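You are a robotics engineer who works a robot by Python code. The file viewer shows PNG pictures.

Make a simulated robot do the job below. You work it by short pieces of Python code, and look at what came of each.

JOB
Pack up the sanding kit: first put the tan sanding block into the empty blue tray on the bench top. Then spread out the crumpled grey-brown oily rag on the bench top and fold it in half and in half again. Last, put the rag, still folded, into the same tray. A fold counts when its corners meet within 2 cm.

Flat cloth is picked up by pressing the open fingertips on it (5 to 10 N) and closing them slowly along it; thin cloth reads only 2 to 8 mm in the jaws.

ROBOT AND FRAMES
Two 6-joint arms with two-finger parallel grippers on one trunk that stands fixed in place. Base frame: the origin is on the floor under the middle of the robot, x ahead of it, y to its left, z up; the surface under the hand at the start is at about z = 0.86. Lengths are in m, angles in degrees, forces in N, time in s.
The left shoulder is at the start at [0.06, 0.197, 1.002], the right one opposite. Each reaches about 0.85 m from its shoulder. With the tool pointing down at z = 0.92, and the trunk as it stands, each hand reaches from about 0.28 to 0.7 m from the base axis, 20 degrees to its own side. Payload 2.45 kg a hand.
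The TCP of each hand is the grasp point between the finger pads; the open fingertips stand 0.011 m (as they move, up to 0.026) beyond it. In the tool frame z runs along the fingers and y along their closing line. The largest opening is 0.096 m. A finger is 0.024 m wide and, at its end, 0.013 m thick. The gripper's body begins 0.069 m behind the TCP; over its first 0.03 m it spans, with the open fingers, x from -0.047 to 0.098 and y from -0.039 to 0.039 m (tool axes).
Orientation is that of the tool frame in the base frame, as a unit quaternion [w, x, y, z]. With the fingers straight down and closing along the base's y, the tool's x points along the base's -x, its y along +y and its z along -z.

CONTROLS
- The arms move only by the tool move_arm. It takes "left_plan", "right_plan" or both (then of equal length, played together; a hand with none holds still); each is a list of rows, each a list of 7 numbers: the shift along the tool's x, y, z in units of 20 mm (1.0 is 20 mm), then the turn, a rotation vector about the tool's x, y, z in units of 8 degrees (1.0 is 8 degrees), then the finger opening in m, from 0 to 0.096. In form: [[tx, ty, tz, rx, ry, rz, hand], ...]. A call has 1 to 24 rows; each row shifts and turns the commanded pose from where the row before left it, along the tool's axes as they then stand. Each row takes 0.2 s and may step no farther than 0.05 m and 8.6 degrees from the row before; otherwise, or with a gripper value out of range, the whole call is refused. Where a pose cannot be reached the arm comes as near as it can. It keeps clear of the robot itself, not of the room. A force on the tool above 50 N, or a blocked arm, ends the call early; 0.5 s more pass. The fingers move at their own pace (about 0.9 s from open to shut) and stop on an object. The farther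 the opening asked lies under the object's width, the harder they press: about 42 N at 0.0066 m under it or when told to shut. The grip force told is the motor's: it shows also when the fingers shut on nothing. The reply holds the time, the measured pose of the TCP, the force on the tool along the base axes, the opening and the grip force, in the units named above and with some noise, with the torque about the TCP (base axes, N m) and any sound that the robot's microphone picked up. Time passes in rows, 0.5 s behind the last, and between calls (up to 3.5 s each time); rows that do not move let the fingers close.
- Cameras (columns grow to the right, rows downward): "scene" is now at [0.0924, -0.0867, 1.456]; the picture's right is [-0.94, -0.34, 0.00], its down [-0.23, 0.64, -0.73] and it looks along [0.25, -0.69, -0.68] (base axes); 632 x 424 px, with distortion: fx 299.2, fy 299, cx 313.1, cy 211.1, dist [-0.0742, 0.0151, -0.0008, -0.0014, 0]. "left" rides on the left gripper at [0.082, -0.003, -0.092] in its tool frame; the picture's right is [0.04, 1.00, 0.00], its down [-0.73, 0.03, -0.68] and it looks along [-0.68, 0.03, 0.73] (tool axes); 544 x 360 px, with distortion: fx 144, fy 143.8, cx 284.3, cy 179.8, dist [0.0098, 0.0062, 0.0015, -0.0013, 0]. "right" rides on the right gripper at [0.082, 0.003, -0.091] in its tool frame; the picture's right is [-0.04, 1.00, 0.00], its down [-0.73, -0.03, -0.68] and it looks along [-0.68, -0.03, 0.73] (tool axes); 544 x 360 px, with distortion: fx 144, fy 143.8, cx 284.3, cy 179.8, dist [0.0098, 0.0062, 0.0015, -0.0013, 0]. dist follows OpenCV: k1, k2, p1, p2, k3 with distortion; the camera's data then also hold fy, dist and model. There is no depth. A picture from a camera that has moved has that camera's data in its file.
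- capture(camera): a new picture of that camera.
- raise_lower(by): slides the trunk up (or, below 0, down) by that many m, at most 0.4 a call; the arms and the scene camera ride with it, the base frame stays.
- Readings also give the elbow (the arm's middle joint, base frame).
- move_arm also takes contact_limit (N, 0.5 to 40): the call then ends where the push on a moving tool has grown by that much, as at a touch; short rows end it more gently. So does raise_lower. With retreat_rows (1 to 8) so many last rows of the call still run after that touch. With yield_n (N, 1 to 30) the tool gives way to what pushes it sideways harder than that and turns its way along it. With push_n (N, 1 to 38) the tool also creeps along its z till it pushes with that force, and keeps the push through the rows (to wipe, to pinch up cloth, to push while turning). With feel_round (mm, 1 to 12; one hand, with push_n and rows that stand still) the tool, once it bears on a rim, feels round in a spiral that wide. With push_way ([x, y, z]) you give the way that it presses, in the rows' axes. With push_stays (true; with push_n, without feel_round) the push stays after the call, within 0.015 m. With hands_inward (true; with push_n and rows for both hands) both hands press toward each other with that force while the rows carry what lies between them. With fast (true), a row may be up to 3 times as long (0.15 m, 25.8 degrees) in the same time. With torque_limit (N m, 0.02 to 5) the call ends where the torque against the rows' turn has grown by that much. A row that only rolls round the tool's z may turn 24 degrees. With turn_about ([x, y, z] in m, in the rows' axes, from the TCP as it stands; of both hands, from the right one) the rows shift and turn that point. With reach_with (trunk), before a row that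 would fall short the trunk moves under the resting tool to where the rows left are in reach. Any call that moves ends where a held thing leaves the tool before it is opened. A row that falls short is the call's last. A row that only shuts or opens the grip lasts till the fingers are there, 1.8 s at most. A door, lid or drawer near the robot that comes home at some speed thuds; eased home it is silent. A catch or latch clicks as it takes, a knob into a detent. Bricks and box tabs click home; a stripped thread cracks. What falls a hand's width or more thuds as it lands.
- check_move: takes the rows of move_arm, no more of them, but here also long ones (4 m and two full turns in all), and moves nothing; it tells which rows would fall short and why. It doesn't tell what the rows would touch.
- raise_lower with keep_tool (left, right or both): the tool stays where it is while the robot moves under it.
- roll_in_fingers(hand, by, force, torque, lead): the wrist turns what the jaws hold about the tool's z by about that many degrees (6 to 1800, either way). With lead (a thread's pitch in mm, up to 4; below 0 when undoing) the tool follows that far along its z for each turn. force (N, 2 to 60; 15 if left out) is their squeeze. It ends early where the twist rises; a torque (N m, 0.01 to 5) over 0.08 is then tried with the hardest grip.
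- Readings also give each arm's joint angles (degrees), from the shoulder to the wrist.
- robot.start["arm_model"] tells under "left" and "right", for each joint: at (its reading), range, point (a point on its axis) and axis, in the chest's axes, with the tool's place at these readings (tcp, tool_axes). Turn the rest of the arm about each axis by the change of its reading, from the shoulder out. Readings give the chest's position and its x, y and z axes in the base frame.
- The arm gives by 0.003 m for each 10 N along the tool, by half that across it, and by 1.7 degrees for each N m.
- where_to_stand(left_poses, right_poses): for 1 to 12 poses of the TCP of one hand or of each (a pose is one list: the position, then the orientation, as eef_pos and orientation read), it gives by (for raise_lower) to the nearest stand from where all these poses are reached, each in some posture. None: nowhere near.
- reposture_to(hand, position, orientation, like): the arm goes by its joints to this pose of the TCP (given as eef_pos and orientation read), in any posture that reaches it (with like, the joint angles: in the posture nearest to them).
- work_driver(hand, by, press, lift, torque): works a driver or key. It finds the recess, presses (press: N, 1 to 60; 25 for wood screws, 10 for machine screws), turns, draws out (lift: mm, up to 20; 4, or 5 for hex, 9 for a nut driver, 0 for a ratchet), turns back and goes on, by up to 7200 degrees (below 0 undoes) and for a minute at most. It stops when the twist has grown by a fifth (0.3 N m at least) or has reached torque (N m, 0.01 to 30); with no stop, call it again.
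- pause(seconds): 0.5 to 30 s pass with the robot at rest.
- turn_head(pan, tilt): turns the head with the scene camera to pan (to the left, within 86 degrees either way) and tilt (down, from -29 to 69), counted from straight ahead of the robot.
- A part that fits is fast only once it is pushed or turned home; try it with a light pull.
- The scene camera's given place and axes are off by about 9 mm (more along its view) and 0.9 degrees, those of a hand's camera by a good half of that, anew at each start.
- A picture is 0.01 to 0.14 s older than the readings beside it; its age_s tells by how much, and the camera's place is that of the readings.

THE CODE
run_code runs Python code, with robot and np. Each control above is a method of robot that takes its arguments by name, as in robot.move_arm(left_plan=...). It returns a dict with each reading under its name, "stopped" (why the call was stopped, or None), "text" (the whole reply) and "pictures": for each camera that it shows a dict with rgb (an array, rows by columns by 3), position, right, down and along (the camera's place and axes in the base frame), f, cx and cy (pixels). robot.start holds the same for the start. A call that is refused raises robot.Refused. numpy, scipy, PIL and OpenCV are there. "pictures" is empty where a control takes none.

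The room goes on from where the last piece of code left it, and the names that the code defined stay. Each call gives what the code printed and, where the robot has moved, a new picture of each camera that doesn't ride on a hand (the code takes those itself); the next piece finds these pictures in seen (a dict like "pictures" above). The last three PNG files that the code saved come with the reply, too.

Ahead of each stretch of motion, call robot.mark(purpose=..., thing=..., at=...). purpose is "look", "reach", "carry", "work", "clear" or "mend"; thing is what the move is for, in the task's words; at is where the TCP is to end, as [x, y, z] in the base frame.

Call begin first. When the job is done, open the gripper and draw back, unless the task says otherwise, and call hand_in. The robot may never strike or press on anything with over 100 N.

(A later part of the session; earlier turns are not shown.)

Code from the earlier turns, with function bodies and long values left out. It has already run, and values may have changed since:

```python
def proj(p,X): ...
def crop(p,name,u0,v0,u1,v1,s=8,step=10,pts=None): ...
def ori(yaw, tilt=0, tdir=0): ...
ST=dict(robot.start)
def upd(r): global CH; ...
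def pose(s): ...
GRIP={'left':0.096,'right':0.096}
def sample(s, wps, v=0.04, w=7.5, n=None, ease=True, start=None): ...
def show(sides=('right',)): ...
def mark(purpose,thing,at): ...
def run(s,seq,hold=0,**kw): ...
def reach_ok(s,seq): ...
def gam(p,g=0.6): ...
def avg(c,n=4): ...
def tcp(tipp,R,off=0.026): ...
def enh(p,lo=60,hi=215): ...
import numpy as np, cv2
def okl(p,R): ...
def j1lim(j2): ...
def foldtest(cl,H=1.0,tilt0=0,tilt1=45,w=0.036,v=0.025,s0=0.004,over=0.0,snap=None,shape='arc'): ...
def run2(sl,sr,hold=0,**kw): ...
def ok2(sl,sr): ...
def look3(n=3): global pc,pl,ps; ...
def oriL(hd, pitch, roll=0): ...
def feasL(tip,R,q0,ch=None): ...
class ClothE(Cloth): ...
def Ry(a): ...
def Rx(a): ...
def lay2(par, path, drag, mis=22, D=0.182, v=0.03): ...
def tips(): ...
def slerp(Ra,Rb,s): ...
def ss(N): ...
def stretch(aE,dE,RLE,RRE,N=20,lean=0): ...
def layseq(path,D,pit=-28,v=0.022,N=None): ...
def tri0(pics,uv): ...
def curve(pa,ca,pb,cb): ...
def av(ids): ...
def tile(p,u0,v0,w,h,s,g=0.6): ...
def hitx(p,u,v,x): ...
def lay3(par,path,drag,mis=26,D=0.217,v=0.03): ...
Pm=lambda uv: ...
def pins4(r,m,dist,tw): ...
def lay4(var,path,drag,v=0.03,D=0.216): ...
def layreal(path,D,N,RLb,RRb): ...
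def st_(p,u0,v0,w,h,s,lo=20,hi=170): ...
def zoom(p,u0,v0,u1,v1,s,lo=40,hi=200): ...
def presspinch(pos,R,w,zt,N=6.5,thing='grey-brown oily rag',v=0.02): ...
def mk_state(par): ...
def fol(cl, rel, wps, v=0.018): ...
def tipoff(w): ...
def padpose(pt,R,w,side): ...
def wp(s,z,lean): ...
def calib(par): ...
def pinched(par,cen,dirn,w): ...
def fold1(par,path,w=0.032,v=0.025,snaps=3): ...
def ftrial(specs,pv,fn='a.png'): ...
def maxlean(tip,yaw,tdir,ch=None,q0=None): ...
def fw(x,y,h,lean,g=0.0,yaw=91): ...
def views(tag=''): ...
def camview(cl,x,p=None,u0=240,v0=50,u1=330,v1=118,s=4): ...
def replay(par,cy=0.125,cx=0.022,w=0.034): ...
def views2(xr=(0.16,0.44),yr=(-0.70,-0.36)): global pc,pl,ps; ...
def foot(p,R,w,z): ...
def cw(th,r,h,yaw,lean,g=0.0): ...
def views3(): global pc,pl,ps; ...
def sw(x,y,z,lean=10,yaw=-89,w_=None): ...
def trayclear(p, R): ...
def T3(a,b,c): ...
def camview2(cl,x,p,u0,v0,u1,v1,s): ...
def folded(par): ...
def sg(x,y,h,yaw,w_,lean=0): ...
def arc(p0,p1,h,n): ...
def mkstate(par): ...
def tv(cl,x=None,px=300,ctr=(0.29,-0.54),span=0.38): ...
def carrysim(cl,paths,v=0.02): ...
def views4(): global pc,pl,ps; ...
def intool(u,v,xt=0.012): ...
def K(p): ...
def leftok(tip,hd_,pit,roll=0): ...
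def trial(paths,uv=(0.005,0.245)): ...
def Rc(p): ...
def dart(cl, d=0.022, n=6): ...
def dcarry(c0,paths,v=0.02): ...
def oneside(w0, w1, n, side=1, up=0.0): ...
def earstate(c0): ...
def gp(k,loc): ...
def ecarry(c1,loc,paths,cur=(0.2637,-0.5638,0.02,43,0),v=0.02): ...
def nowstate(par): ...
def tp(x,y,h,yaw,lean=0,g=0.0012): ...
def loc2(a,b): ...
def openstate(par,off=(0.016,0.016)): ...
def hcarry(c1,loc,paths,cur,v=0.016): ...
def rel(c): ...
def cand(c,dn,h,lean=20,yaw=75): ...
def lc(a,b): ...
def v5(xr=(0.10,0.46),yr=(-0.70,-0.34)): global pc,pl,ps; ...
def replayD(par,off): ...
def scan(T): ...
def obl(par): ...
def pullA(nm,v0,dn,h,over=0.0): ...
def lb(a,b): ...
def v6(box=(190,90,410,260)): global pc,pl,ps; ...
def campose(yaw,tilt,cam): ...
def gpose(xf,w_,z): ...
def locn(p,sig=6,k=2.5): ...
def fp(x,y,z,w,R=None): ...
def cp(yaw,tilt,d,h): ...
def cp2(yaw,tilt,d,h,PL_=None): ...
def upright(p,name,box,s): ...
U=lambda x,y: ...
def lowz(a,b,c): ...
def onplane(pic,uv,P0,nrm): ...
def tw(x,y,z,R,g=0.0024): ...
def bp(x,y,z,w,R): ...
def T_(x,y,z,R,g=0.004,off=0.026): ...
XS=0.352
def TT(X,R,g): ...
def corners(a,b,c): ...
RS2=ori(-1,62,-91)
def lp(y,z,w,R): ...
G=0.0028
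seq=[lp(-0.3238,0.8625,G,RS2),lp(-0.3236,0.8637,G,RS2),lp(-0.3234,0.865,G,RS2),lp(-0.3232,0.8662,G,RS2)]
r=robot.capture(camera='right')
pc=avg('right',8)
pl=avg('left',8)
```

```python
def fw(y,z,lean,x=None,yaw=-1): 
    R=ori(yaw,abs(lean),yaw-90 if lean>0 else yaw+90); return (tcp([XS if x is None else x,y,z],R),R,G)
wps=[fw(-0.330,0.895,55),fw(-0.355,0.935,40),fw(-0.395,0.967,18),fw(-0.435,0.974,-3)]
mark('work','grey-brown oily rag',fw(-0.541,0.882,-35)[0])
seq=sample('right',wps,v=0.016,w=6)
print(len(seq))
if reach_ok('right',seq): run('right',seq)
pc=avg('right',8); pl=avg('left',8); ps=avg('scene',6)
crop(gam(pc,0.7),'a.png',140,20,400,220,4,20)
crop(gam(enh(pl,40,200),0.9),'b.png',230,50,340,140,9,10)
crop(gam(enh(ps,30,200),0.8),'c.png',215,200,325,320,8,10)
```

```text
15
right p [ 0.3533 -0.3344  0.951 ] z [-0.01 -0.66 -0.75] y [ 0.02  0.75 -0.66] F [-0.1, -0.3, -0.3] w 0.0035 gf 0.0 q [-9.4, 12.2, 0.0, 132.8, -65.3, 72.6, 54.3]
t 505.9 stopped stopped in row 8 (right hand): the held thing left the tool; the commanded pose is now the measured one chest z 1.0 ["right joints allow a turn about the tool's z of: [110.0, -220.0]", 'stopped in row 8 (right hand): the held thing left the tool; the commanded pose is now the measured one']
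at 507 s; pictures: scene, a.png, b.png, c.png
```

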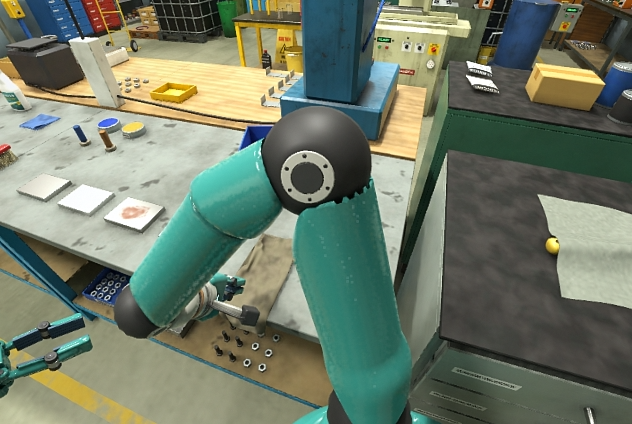

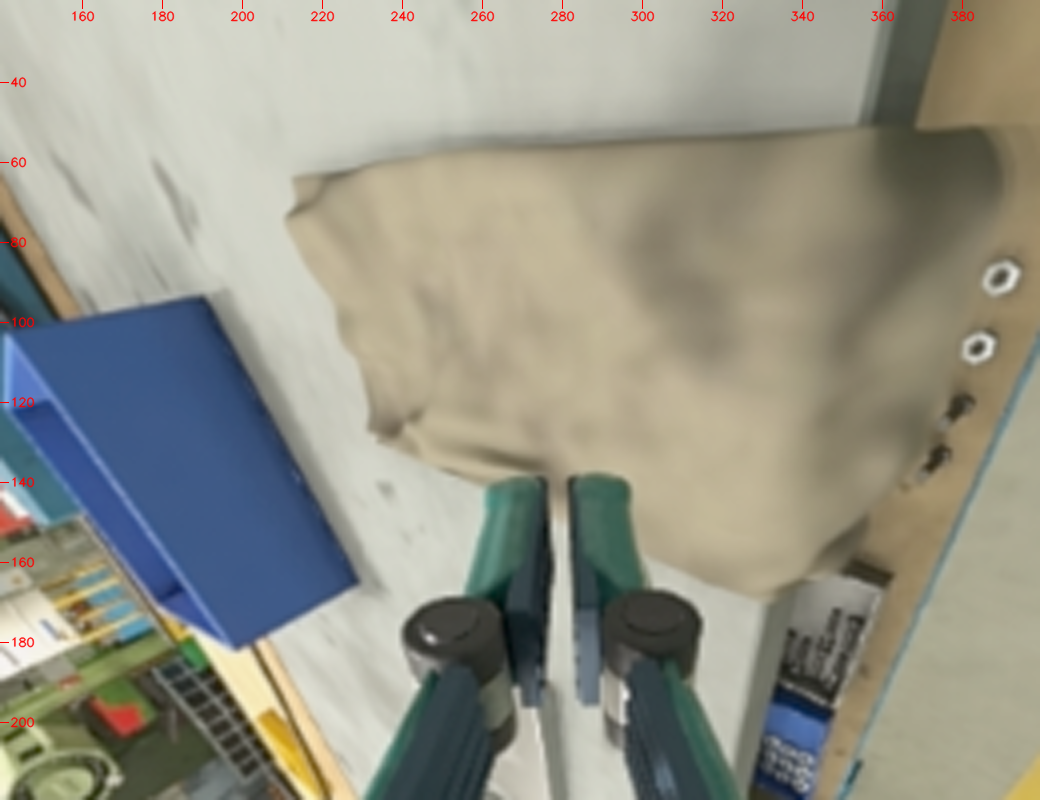

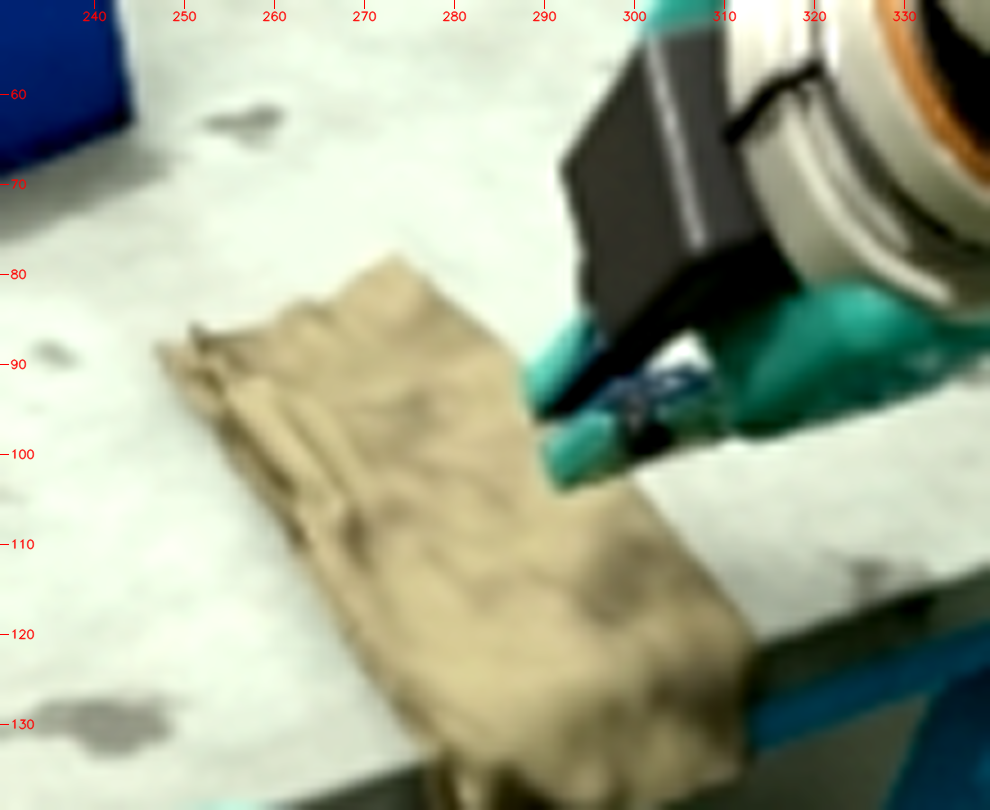

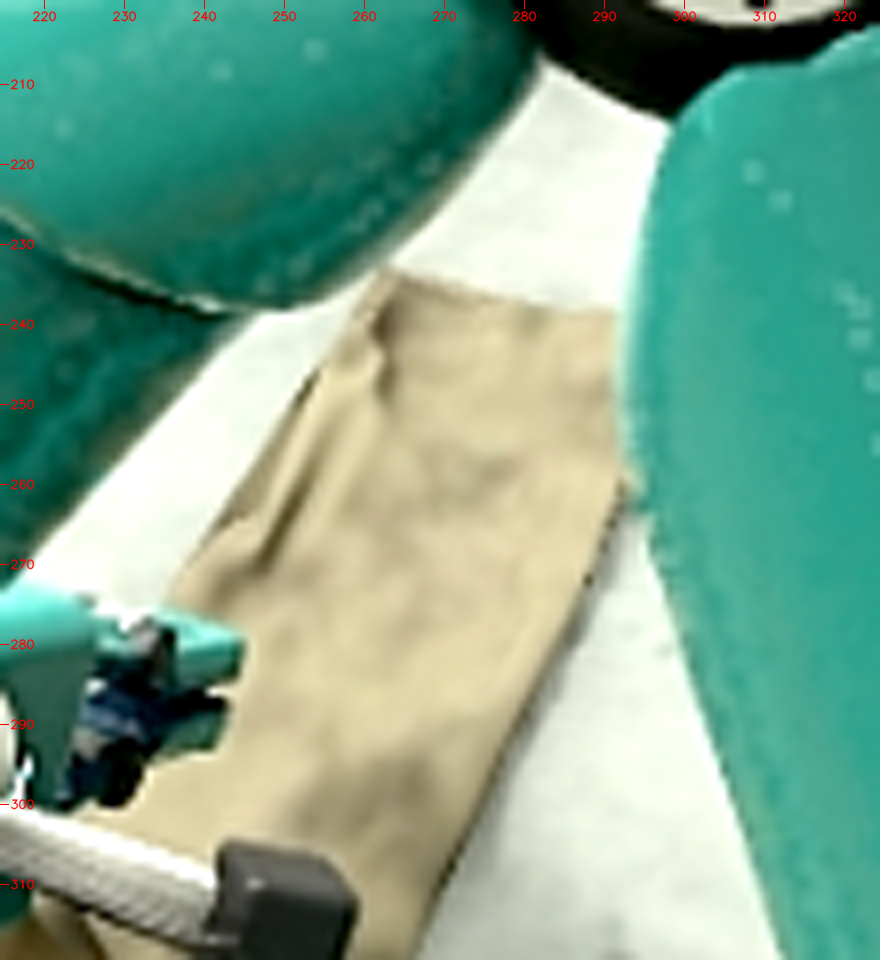

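```python
GRIP['right']=0.0035
crop(gam(enh(pl,20,200),0.8),'c.png',255,105,330,160,12,10)
wps=[lp(-0.305,0.905,0.025,ori(-1,52,-91)),lp(-0.277,0.862,0.05,RS2),lp(-0.279,0.826,0.06,RS2)]
seq=sample('right',wps,v=0.02)
for s_ in seq: print((s_[0]+s_[1]@np.array([0,s_[2]/2,tipoff(s_[2])]))[1:].round(3),end=' ')
mark('mend','grey-brown oily rag',seq[-1][0])
if reach_ok('right',seq): run('right',seq)
pc=avg('right',8); pl=avg('left',8)
crop(gam(pc,0.6),'a.png',180,40,360,220,5,20)
crop(gam(enh(pl,20,200),0.8),'b.png',230,70,360,160,8,10)
```

```text
[-0.339  0.926] [-0.32   0.916] [-0.304  0.904] [-0.288  0.887] [-0.278  0.867] [-0.276  0.847] [-0.277  0.832] [-0.279  0.826] right p [ 0.3494 -0.2761  0.8634] z [-0.02 -0.88 -0.47] y [ 0.01  0.47 -0.88] F [0.1, 0.6, -0.4] w 0.0601 gf 0.1 q [-18.4, 44.9, 0.0, 132.5, -70.2, 82.8, 87.9]
t 509.6 stopped None chest z 1.0 ["right joints allow a turn about the tool's z of: [80.0, -260.0]"]
at 510 s; pictures: scene, c.png, a.png, b.png
```

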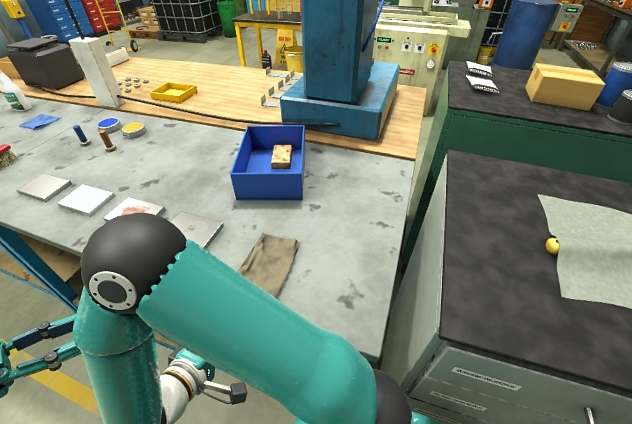

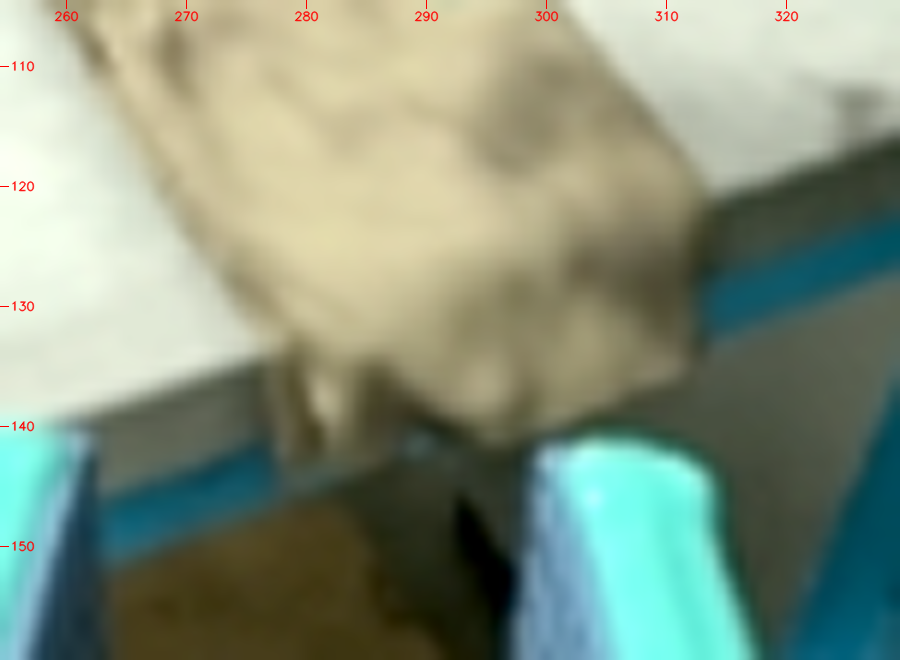

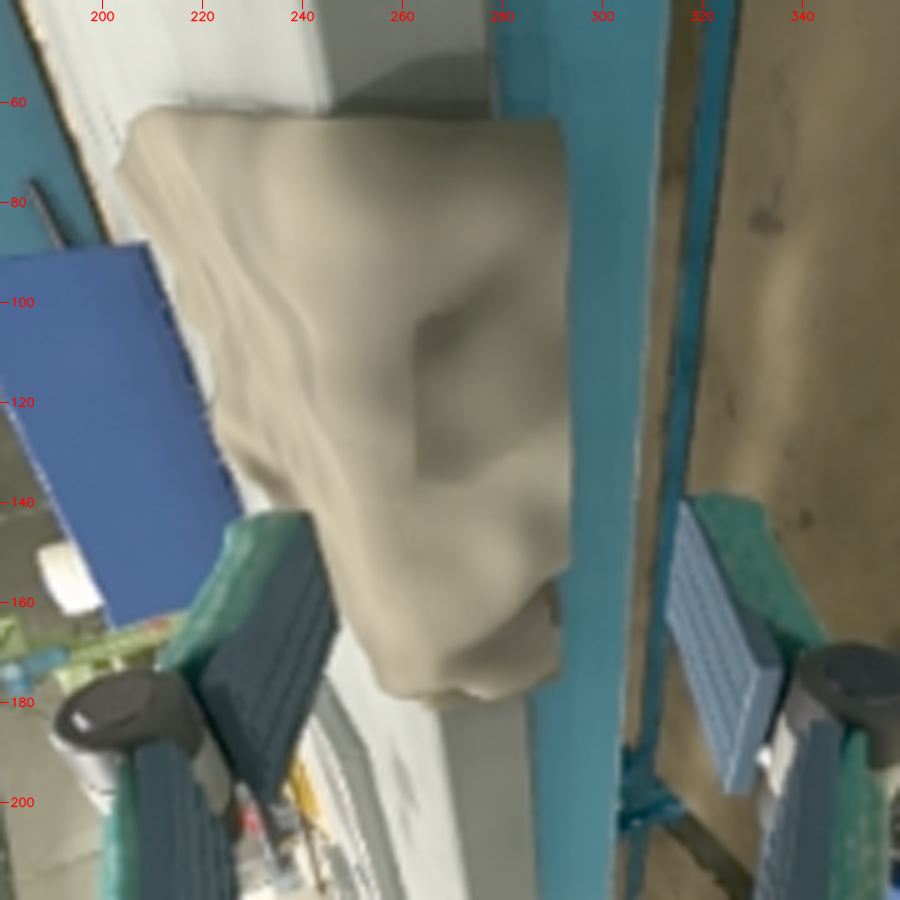

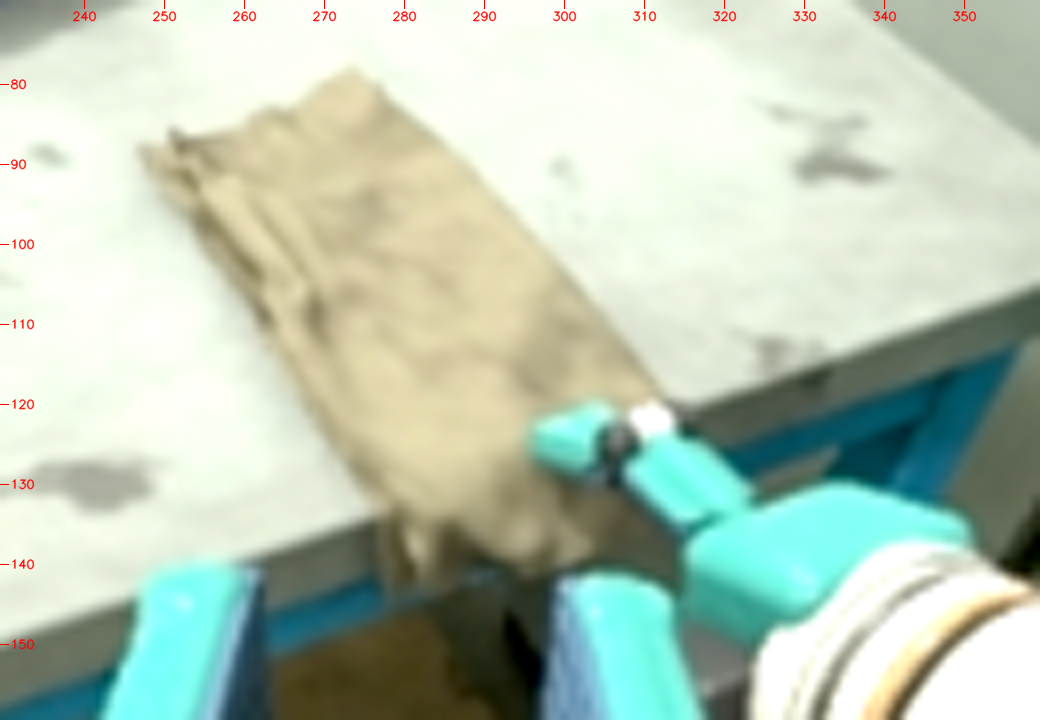

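```python
pc=avg('right',16); pl=avg('left',16)
crop(gam(pc,0.5),'a.png',245,130,310,190,14,10)
crop(gam(enh(pl,10,170),0.7),'b.png',268,122,312,152,24,5)
print('wr',tri0([pc,pl],[(293,153),(296,141.5)]))
print('D',tri0([pc,pl],[(291,175),(283,143)]))
print('C',tri0([pc,pl],[(286,179),(279,143.5)]))
for y in (-0.325,-0.32,-0.315,-0.31):
    print(y,[onplane(pc,uv,np.array([0,y,0]),np.array([0,1.,0])).round(4).tolist() for uv in [(292,65),(293.5,100),(293.5,135)]], proj(pl,onplane(pc,(292,65),np.array([0,y,0]),np.array([0,1.,0]))).round(1))
print('bench',[onplane(pc,uv,np.array([0,-0.331,0]),np.array([0,1.,0])).round(4).tolist() for uv in [(245,50),(278,50),(268,190),(286,190),(311,50)]])
```

```text
wr (array([ 0.36042872, -0.3049132 ,  0.83547017]), np.float64(0.00034081471132833786))
D (array([ 0.39566722, -0.31495495,  0.83393415]), np.float64(0.0011338852789598965))
C (array([ 0.40572719, -0.31950229,  0.83594537]), np.float64(0.0014076270449483671))
-0.325 [[0.2939, -0.325, 0.8243], [0.3189, -0.325, 0.8229], [0.3524, -0.325, 0.823]] [[311.3 132.6]]
-0.32 [[0.2936, -0.32, 0.8273], [0.3175, -0.32, 0.826], [0.3497, -0.32, 0.826]] [[312.5 132.8]]
-0.315 [[0.2933, -0.315, 0.8303], [0.3162, -0.315, 0.829], [0.3471, -0.315, 0.8291]] [[313.7 133.1]]
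-0.31 [[0.293, -0.31, 0.8333], [0.3149, -0.31, 0.8321], [0.3445, -0.31, 0.8321]] [[315.  133.4]]
bench [[0.284, -0.331, 0.8585], [0.2848, -0.331, 0.8329], [0.4225, -0.331, 0.8593], [0.4367, -0.331, 0.8323], [0.2859, -0.331, 0.8022]]
at 510 s; pictures: a.png, b.png
```

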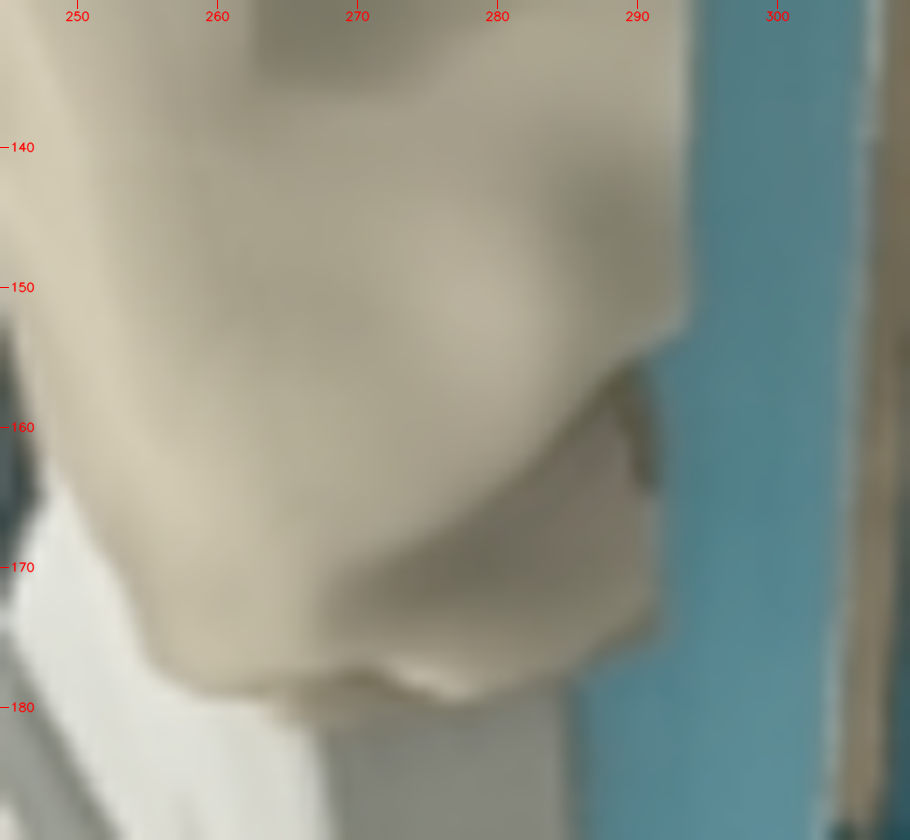

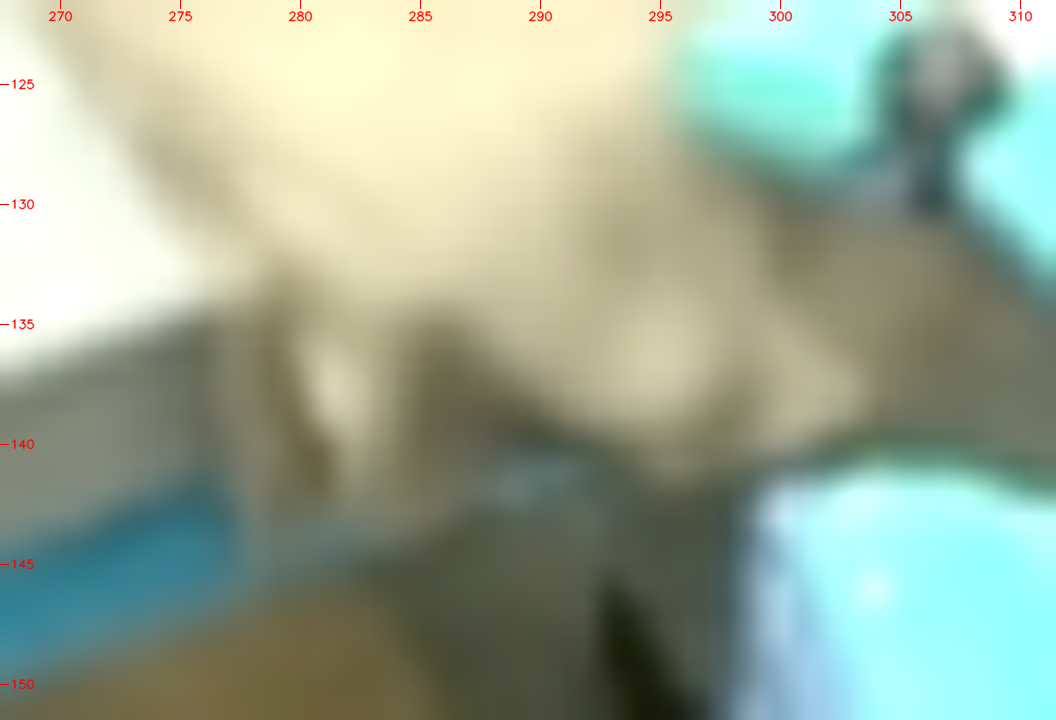

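```python
def upd_(y,z,w,R): return (padpose([XS,y,z],R,w,-1),R,w)   # upper (-y) pad's edge
W=0.074
seq=sample('right',[upd_(-0.330,0.883,0.07,RS2),upd_(-0.342,0.874,W,RS2),upd_(-0.343,0.8655,W,RS2)],v=0.01)
for s_ in seq: print((s_[0]+s_[1]@np.array([0,s_[2]/2,tipoff(s_[2])]))[1:].round(3),end=' ')
mark('mend','grey-brown oily rag',upd_(-0.359,0.864,W,RS2)[0])
if reach_ok('right',seq): run('right',seq)
way=[float(x) for x in RS2.T@np.array([0,0,-1.])]
r=upd(robot.move_arm(right_plan=[[0,0,0,0,0,0,W]]*3,push_n=3.0,push_way=way)); show()
p,R=pose('right'); print('upper edge',(p+R@np.array([0,-W/2,tipoff(W)])).round(4))
if ST['right_contact_force'][2]>1.2:
    run('right',sample('right',[(p+np.array([0,-0.016,0]),RS2,W)],v=0.005),push_n=3.0,push_way=way)
pc=avg('right',8); pl=avg('left',8)
crop(gam(pc,0.6),'a.png',180,40,360,220,5,20)
crop(gam(enh(pl,20,200),0.8),'b.png',230,70,360,160,8,10)
```

```text
[-0.285  0.826] [-0.292  0.824] [-0.297  0.821] [-0.304  0.816] [-0.307  0.808] [-0.308  0.803] [-0.308  0.8  ] right p [ 0.3534 -0.3084  0.8407] z [-0.01 -0.88 -0.47] y [ 0.01  0.47 -0.88] F [-0.7, -0.3, -0.2] w 0.0739 gf 0.1 q [-11.5, 46.7, 0.0, 133.8, -78.0, 82.0, 90.9]
t 511.5 stopped None chest z 1.0012 ["right joints allow a turn about the tool's z of: [80.0, -260.0]"]
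right p [ 0.353  -0.3089  0.8376] z [-0.01 -0.88 -0.47] y [ 0.01  0.47 -0.88] F [0.2, -0.3, 0.5] w 0.0739 gf 0.1 q [-11.4, 47.1, 0.0, 133.9, -78.2, 81.9, 91.4]
t 512.6 stopped None chest z 1.0012 ["right joints allow a turn about the tool's z of: [80.0, -260.0]"]
upper edge [ 0.3524 -0.3423  0.8618]
at 513 s; pictures: scene, a.png, b.png
```

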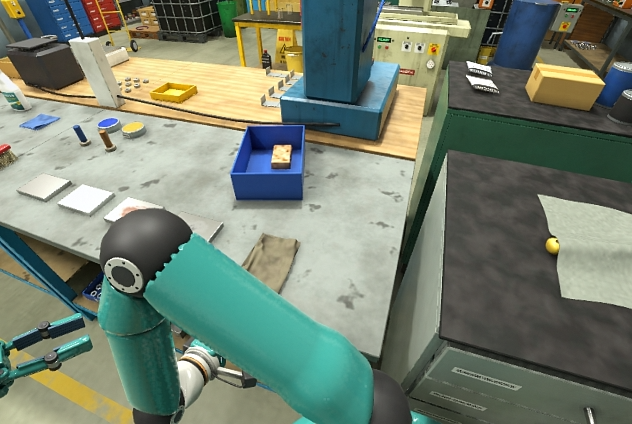

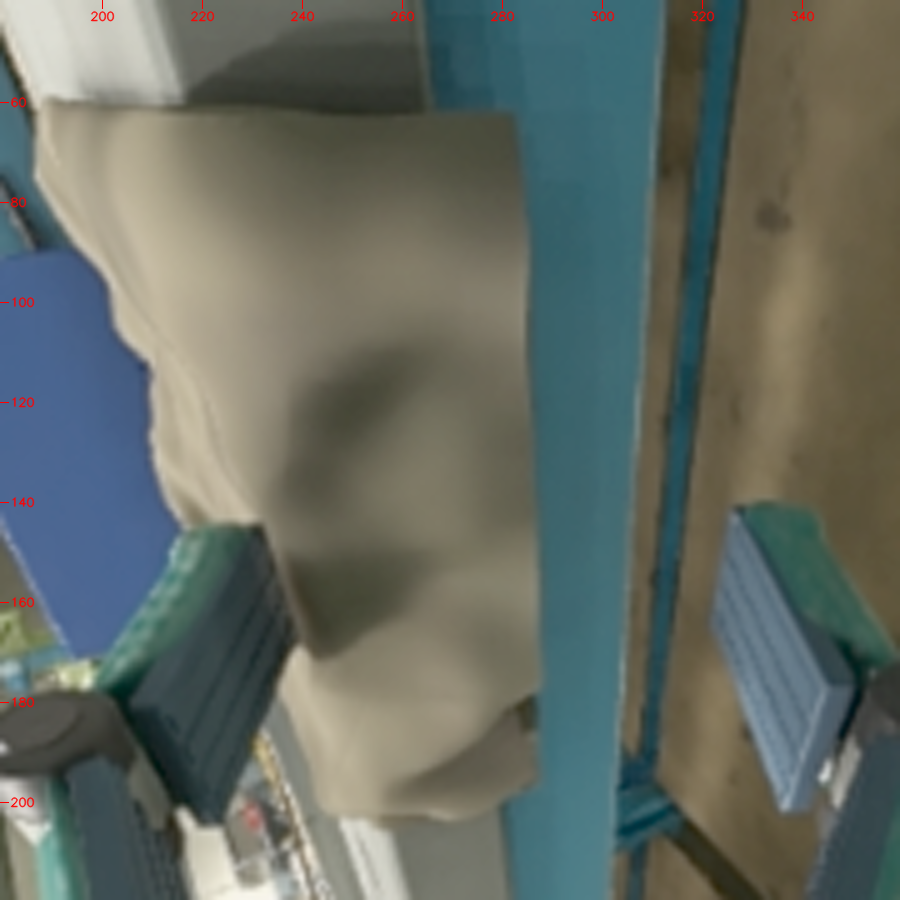

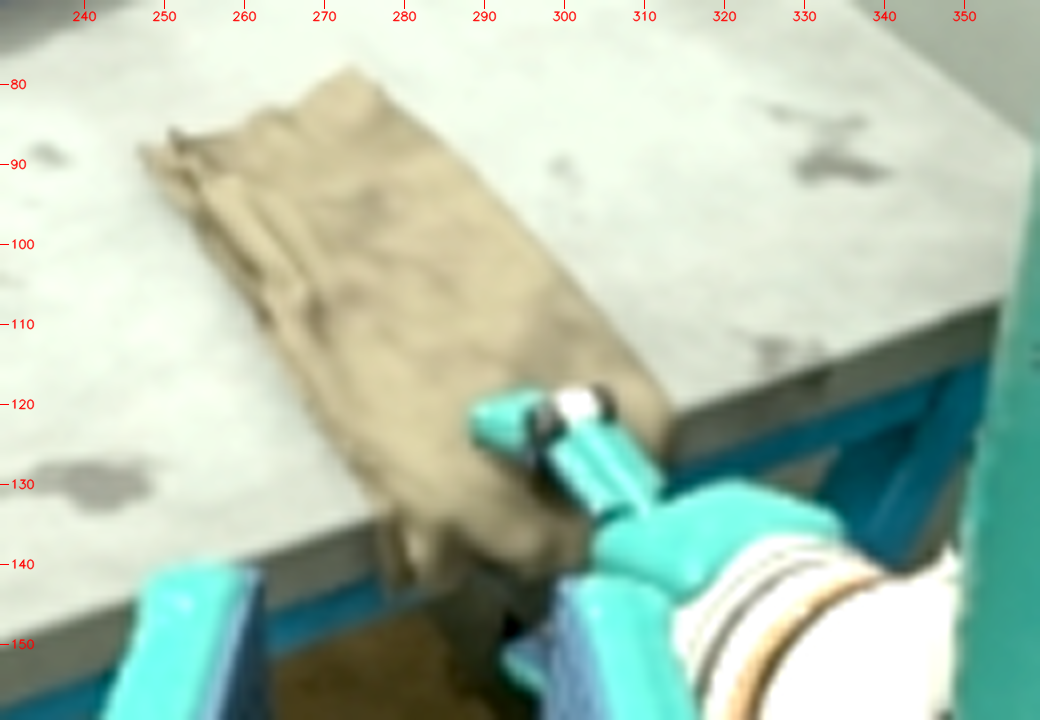

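```python
r=upd(robot.move_arm(right_plan=[[0,0,0,0,0,0,W]]*4,push_n=3.5,push_way=way)); show()
p,R=pose('right'); print('upper edge',(p+R@np.array([0,-W/2,tipoff(W)])).round(4))
if ST['right_contact_force'][2]>1.5:
    run('right',sample('right',[(p+np.array([0,-0.016,0]),RS2,W)],v=0.005),push_n=3.5,push_way=way)
pc=avg('right',8); pl=avg('left',8)
crop(gam(pc,0.6),'a.png',180,40,360,220,5,20)
crop(gam(enh(pl,20,200),0.8),'b.png',230,70,360,160,8,10)
```

```text
right p [ 0.3522 -0.3086  0.8362] z [-0.01 -0.89 -0.46] y [ 0.01  0.46 -0.89] F [-0.1, -0.1, 3.3] w 0.0749 gf 2.5 q [-11.2, 47.6, 0.0, 133.7, -78.4, 82.1, 91.7]
t 513.6 stopped None chest z 1.0013 ["right joints allow a turn about the tool's z of: [80.0, -260.0]"]
upper edge [ 0.3517 -0.3419  0.8605]
right p [ 0.3535 -0.3223  0.8362] z [-0.02 -0.88 -0.47] y [ 0.01  0.47 -0.89] F [0.5, 1.4, 5.4] w 0.0749 gf 2.9 q [-8.5, 46.5, 0.0, 134.1, -80.6, 82.2, 91.0]
t 515.0 stopped None chest z 1.0012 ["right joints allow a turn about the tool's z of: [80.0, -260.0]"]
at 515 s; pictures: scene, a.png, b.png
```

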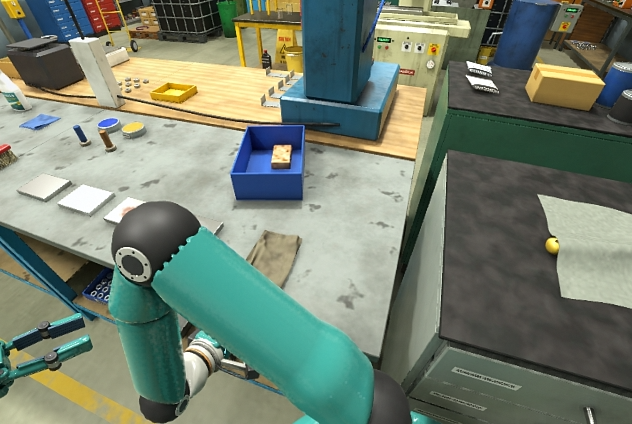

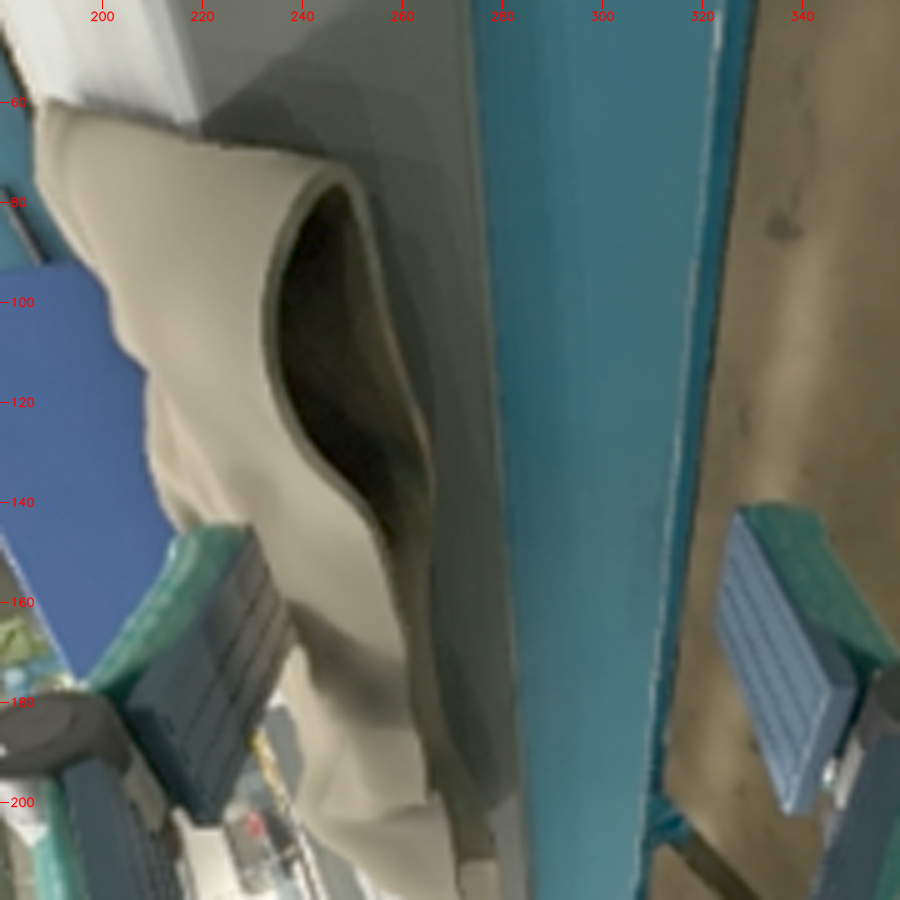

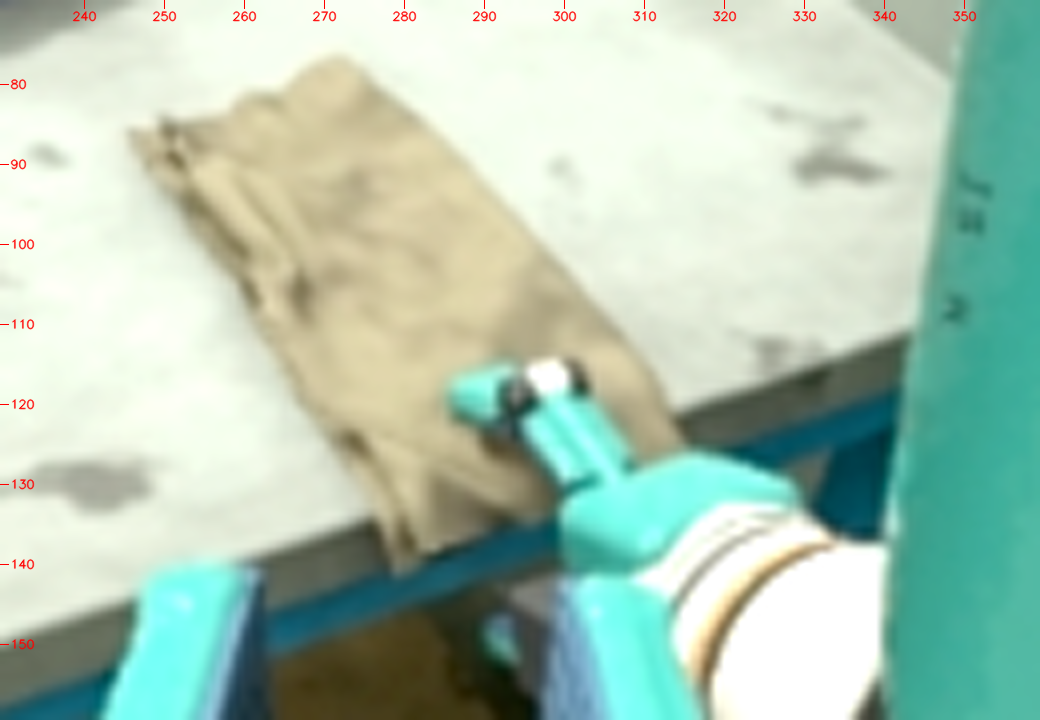

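```python
G=0.0018
seq=[lp(-0.3225,0.806,0.071,RS2),lp(-0.3235,0.820,0.060,RS2),lp(-0.325,0.834,0.046,RS2),lp(-0.3265,0.845,0.034,RS2),lp(-0.327,0.852,0.024,RS2),lp(-0.327,0.857,0.016,RS2),lp(-0.327,0.860,0.009,RS2),lp(-0.327,0.8615,G,RS2),lp(-0.3268,0.863,G,RS2)]
mark('reach','grey-brown oily rag',seq[-1][0])
if reach_ok('right',seq): run('right',seq)
pc=avg('right',8); pl=avg('left',8)
crop(gam(pc,0.6),'a.png',200,50,350,210,6,20)
crop(gam(enh(pl,20,200),0.8),'b.png',230,70,360,160,8,10)
```

```text
right p [ 0.3514 -0.3066  0.8757] z [-0.01 -0.88 -0.47] y [ 0.01  0.47 -0.88] F [0.1, -0.6, 0.1] w 0.0027 gf 17.0 q [-13.9, 40.0, 0.0, 135.1, -74.7, 83.0, 85.5]
t 517.0 stopped None chest z 1.0012 ["right joints allow a turn about the tool's z of: [80.0, -250.0]"]
at 517 s; pictures: scene, a.png, b.png
```

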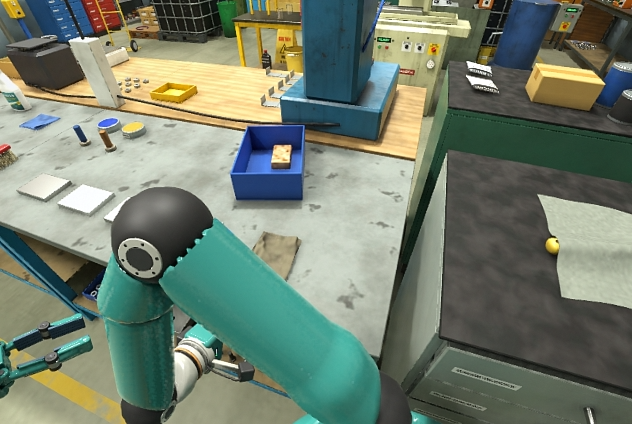

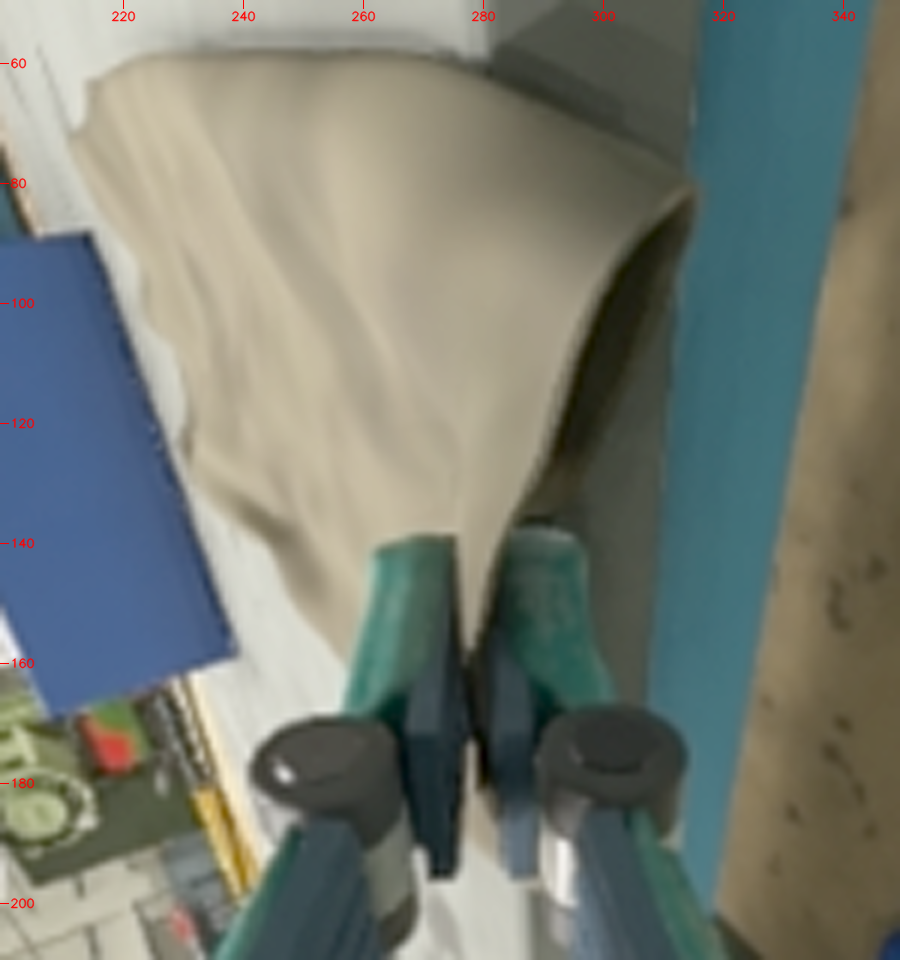

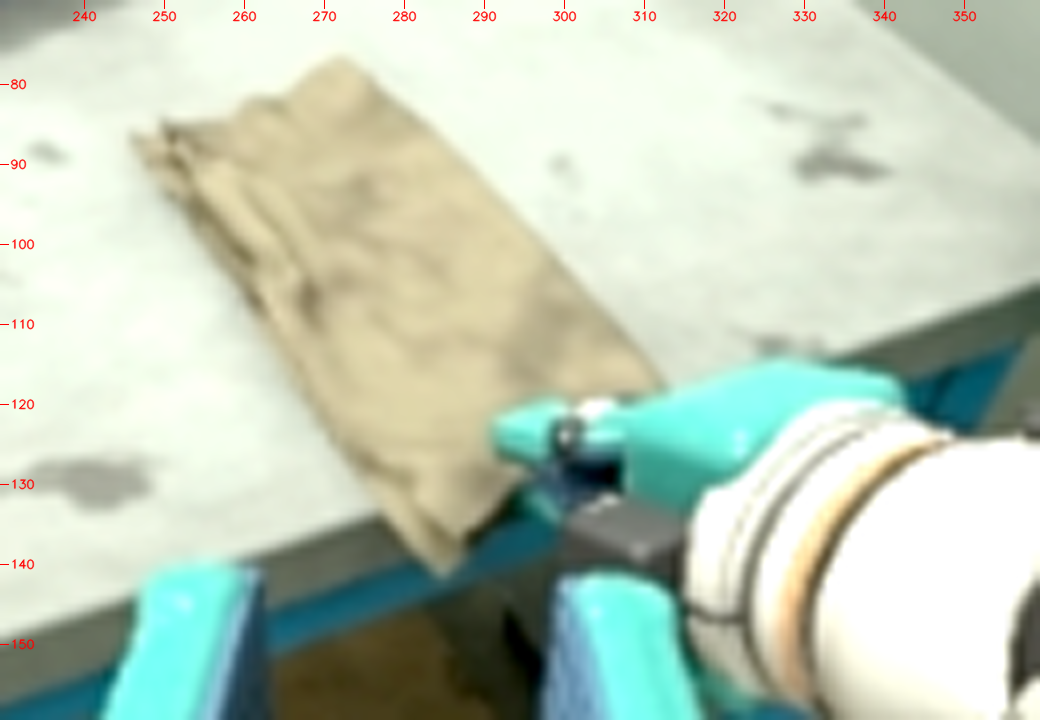

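```python
wps=[fw(-0.335,0.895,55),fw(-0.360,0.934,40),fw(-0.398,0.964,18)]
mark('work','grey-brown oily rag',fw(-0.541,0.882,-35)[0])
seq=sample('right',wps,v=0.016,w=6)
print(len(seq))
if reach_ok('right',seq): run('right',seq)
pc=avg('right',8); pl=avg('left',8); ps=avg('scene',6)
crop(gam(pc,0.7),'a.png',140,20,400,220,4,20)
crop(gam(enh(pl,40,200),0.9),'b.png',230,50,340,145,9,10)
crop(gam(enh(ps,30,200),0.8),'c.png',200,200,325,330,7,10)
```

```text
11
right p [ 0.3531 -0.3912  0.9882] z [ 0.   -0.3  -0.95] y [ 0.02  0.95 -0.3 ] F [0.4, 0.7, 0.2] w 0.0027 gf 16.6 q [9.9, -1.2, 0.0, 119.8, -43.2, 61.8, 12.6]
t 519.6 stopped None chest z 1.0012 ["right joints allow a turn about the tool's z of: [160.0, -180.0]"]
at 520 s; pictures: scene, a.png, b.png, c.png
```

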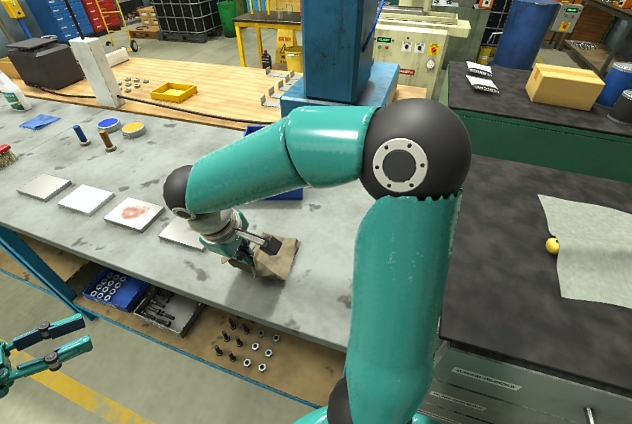

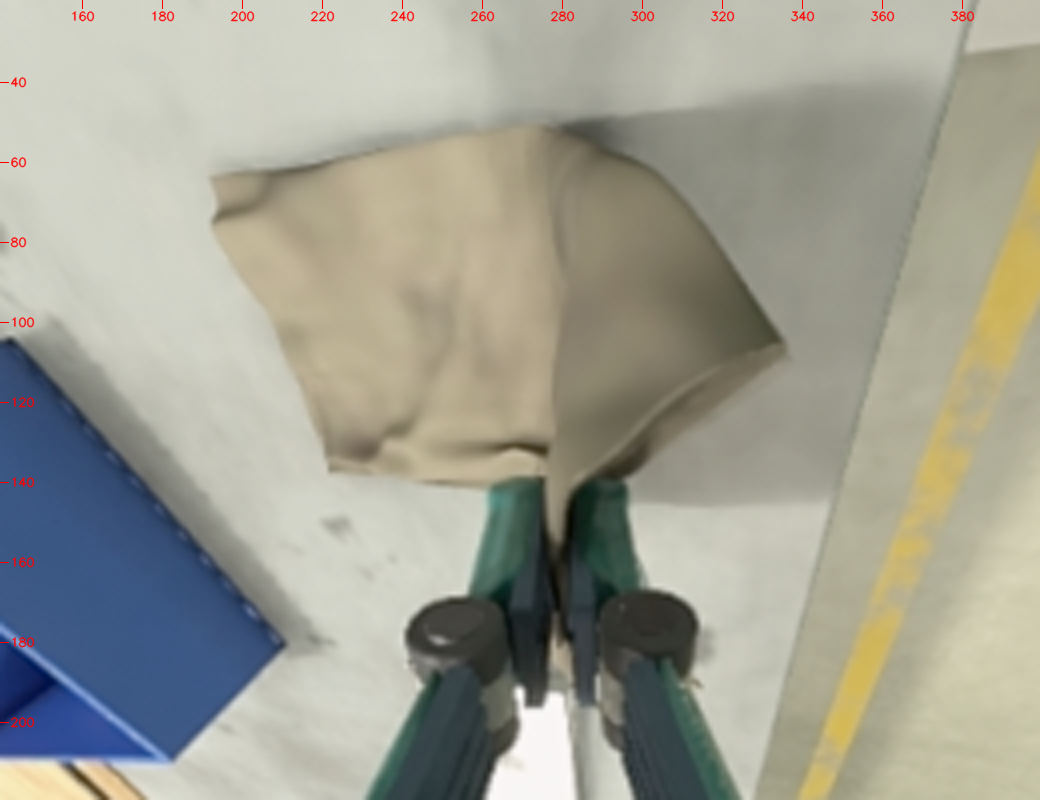

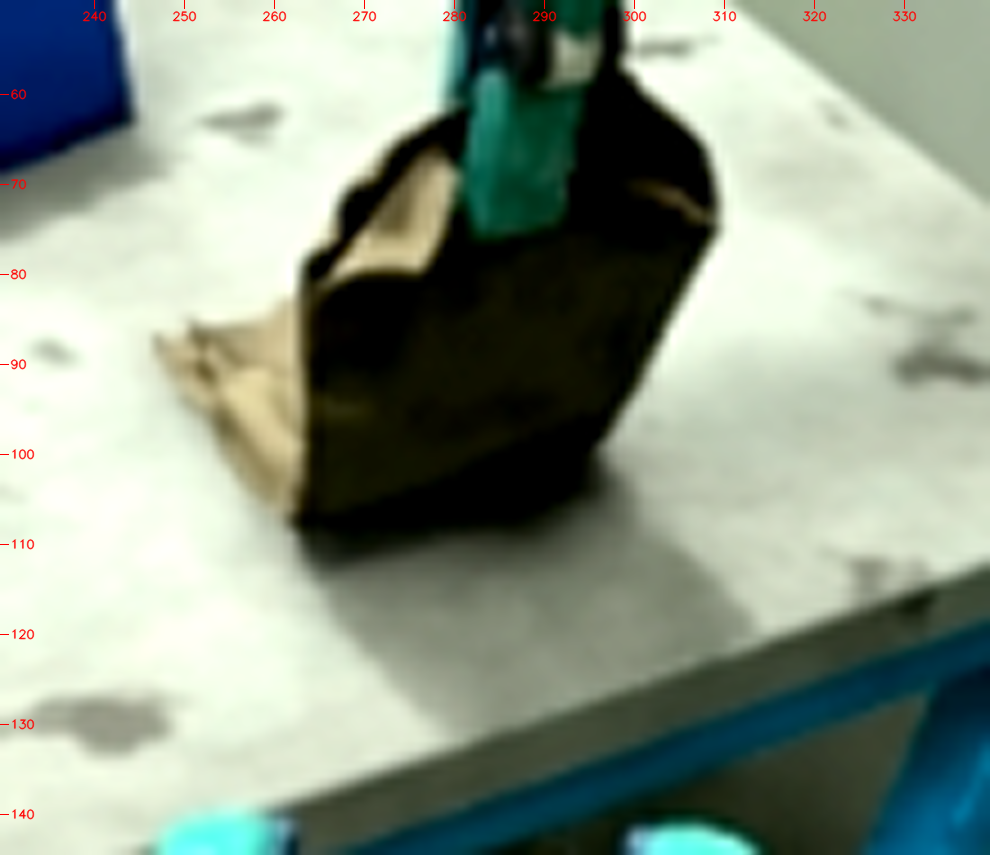

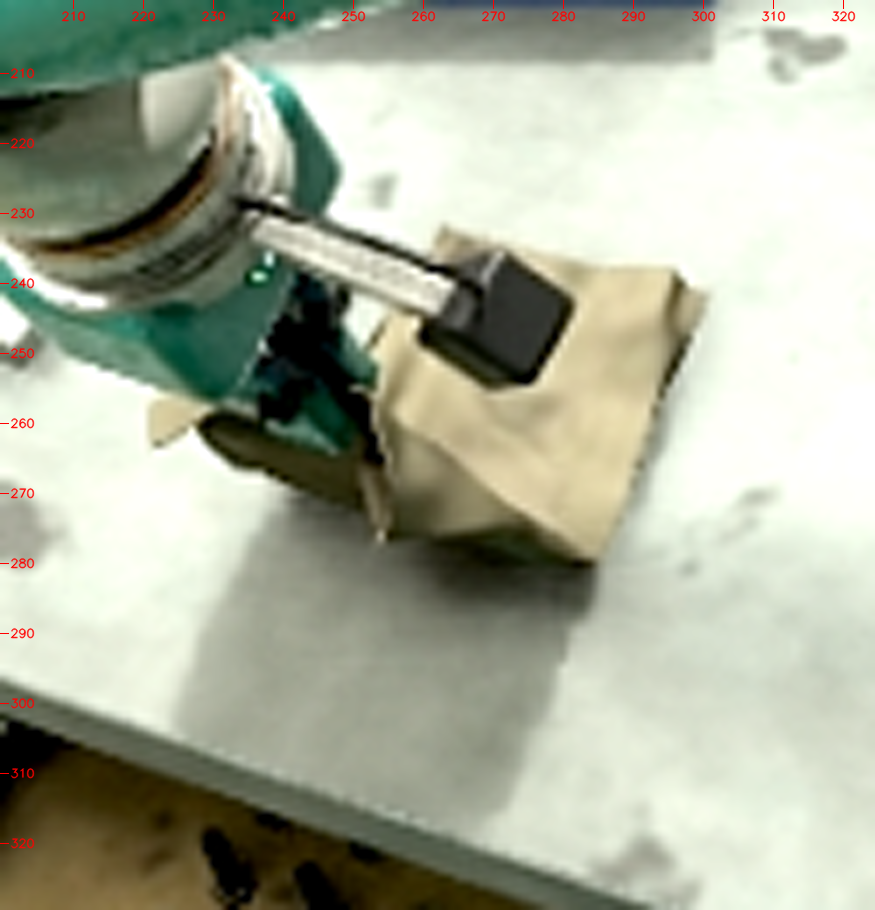

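```python
wps=[fw(-0.440,0.971,-6),fw(-0.483,0.955,-28)]
seq=sample('right',wps,v=0.016,w=6.5)
print(len(seq))
if reach_ok('right',seq): run('right',seq)
pc=avg('right',8); pl=avg('left',8); ps=avg('scene',6)
crop(gam(pc,0.7),'a.png',160,20,400,220,4,20)
crop(gam(enh(pl,0,200),0.6),'b.png',230,40,320,125,11,10)
crop(gam(enh(ps,10,200),0.7),'c.png',220,200,320,295,9,10)
```

```text
9
right p [ 0.3507 -0.4952  0.9788] z [ 0.    0.47 -0.88] y [0.02 0.88 0.47] F [-0.4, 0.4, -1.1] w 0.0027 gf 17.5 q [47.7, 18.8, 0.0, 79.2, 5.2, 87.6, -47.2]
t 522.1 stopped None chest z 1.0012 ["right joints allow a turn about the tool's z of: [220.0, -120.0]"]
at 522 s; pictures: scene, a.png, b.png, c.png
```

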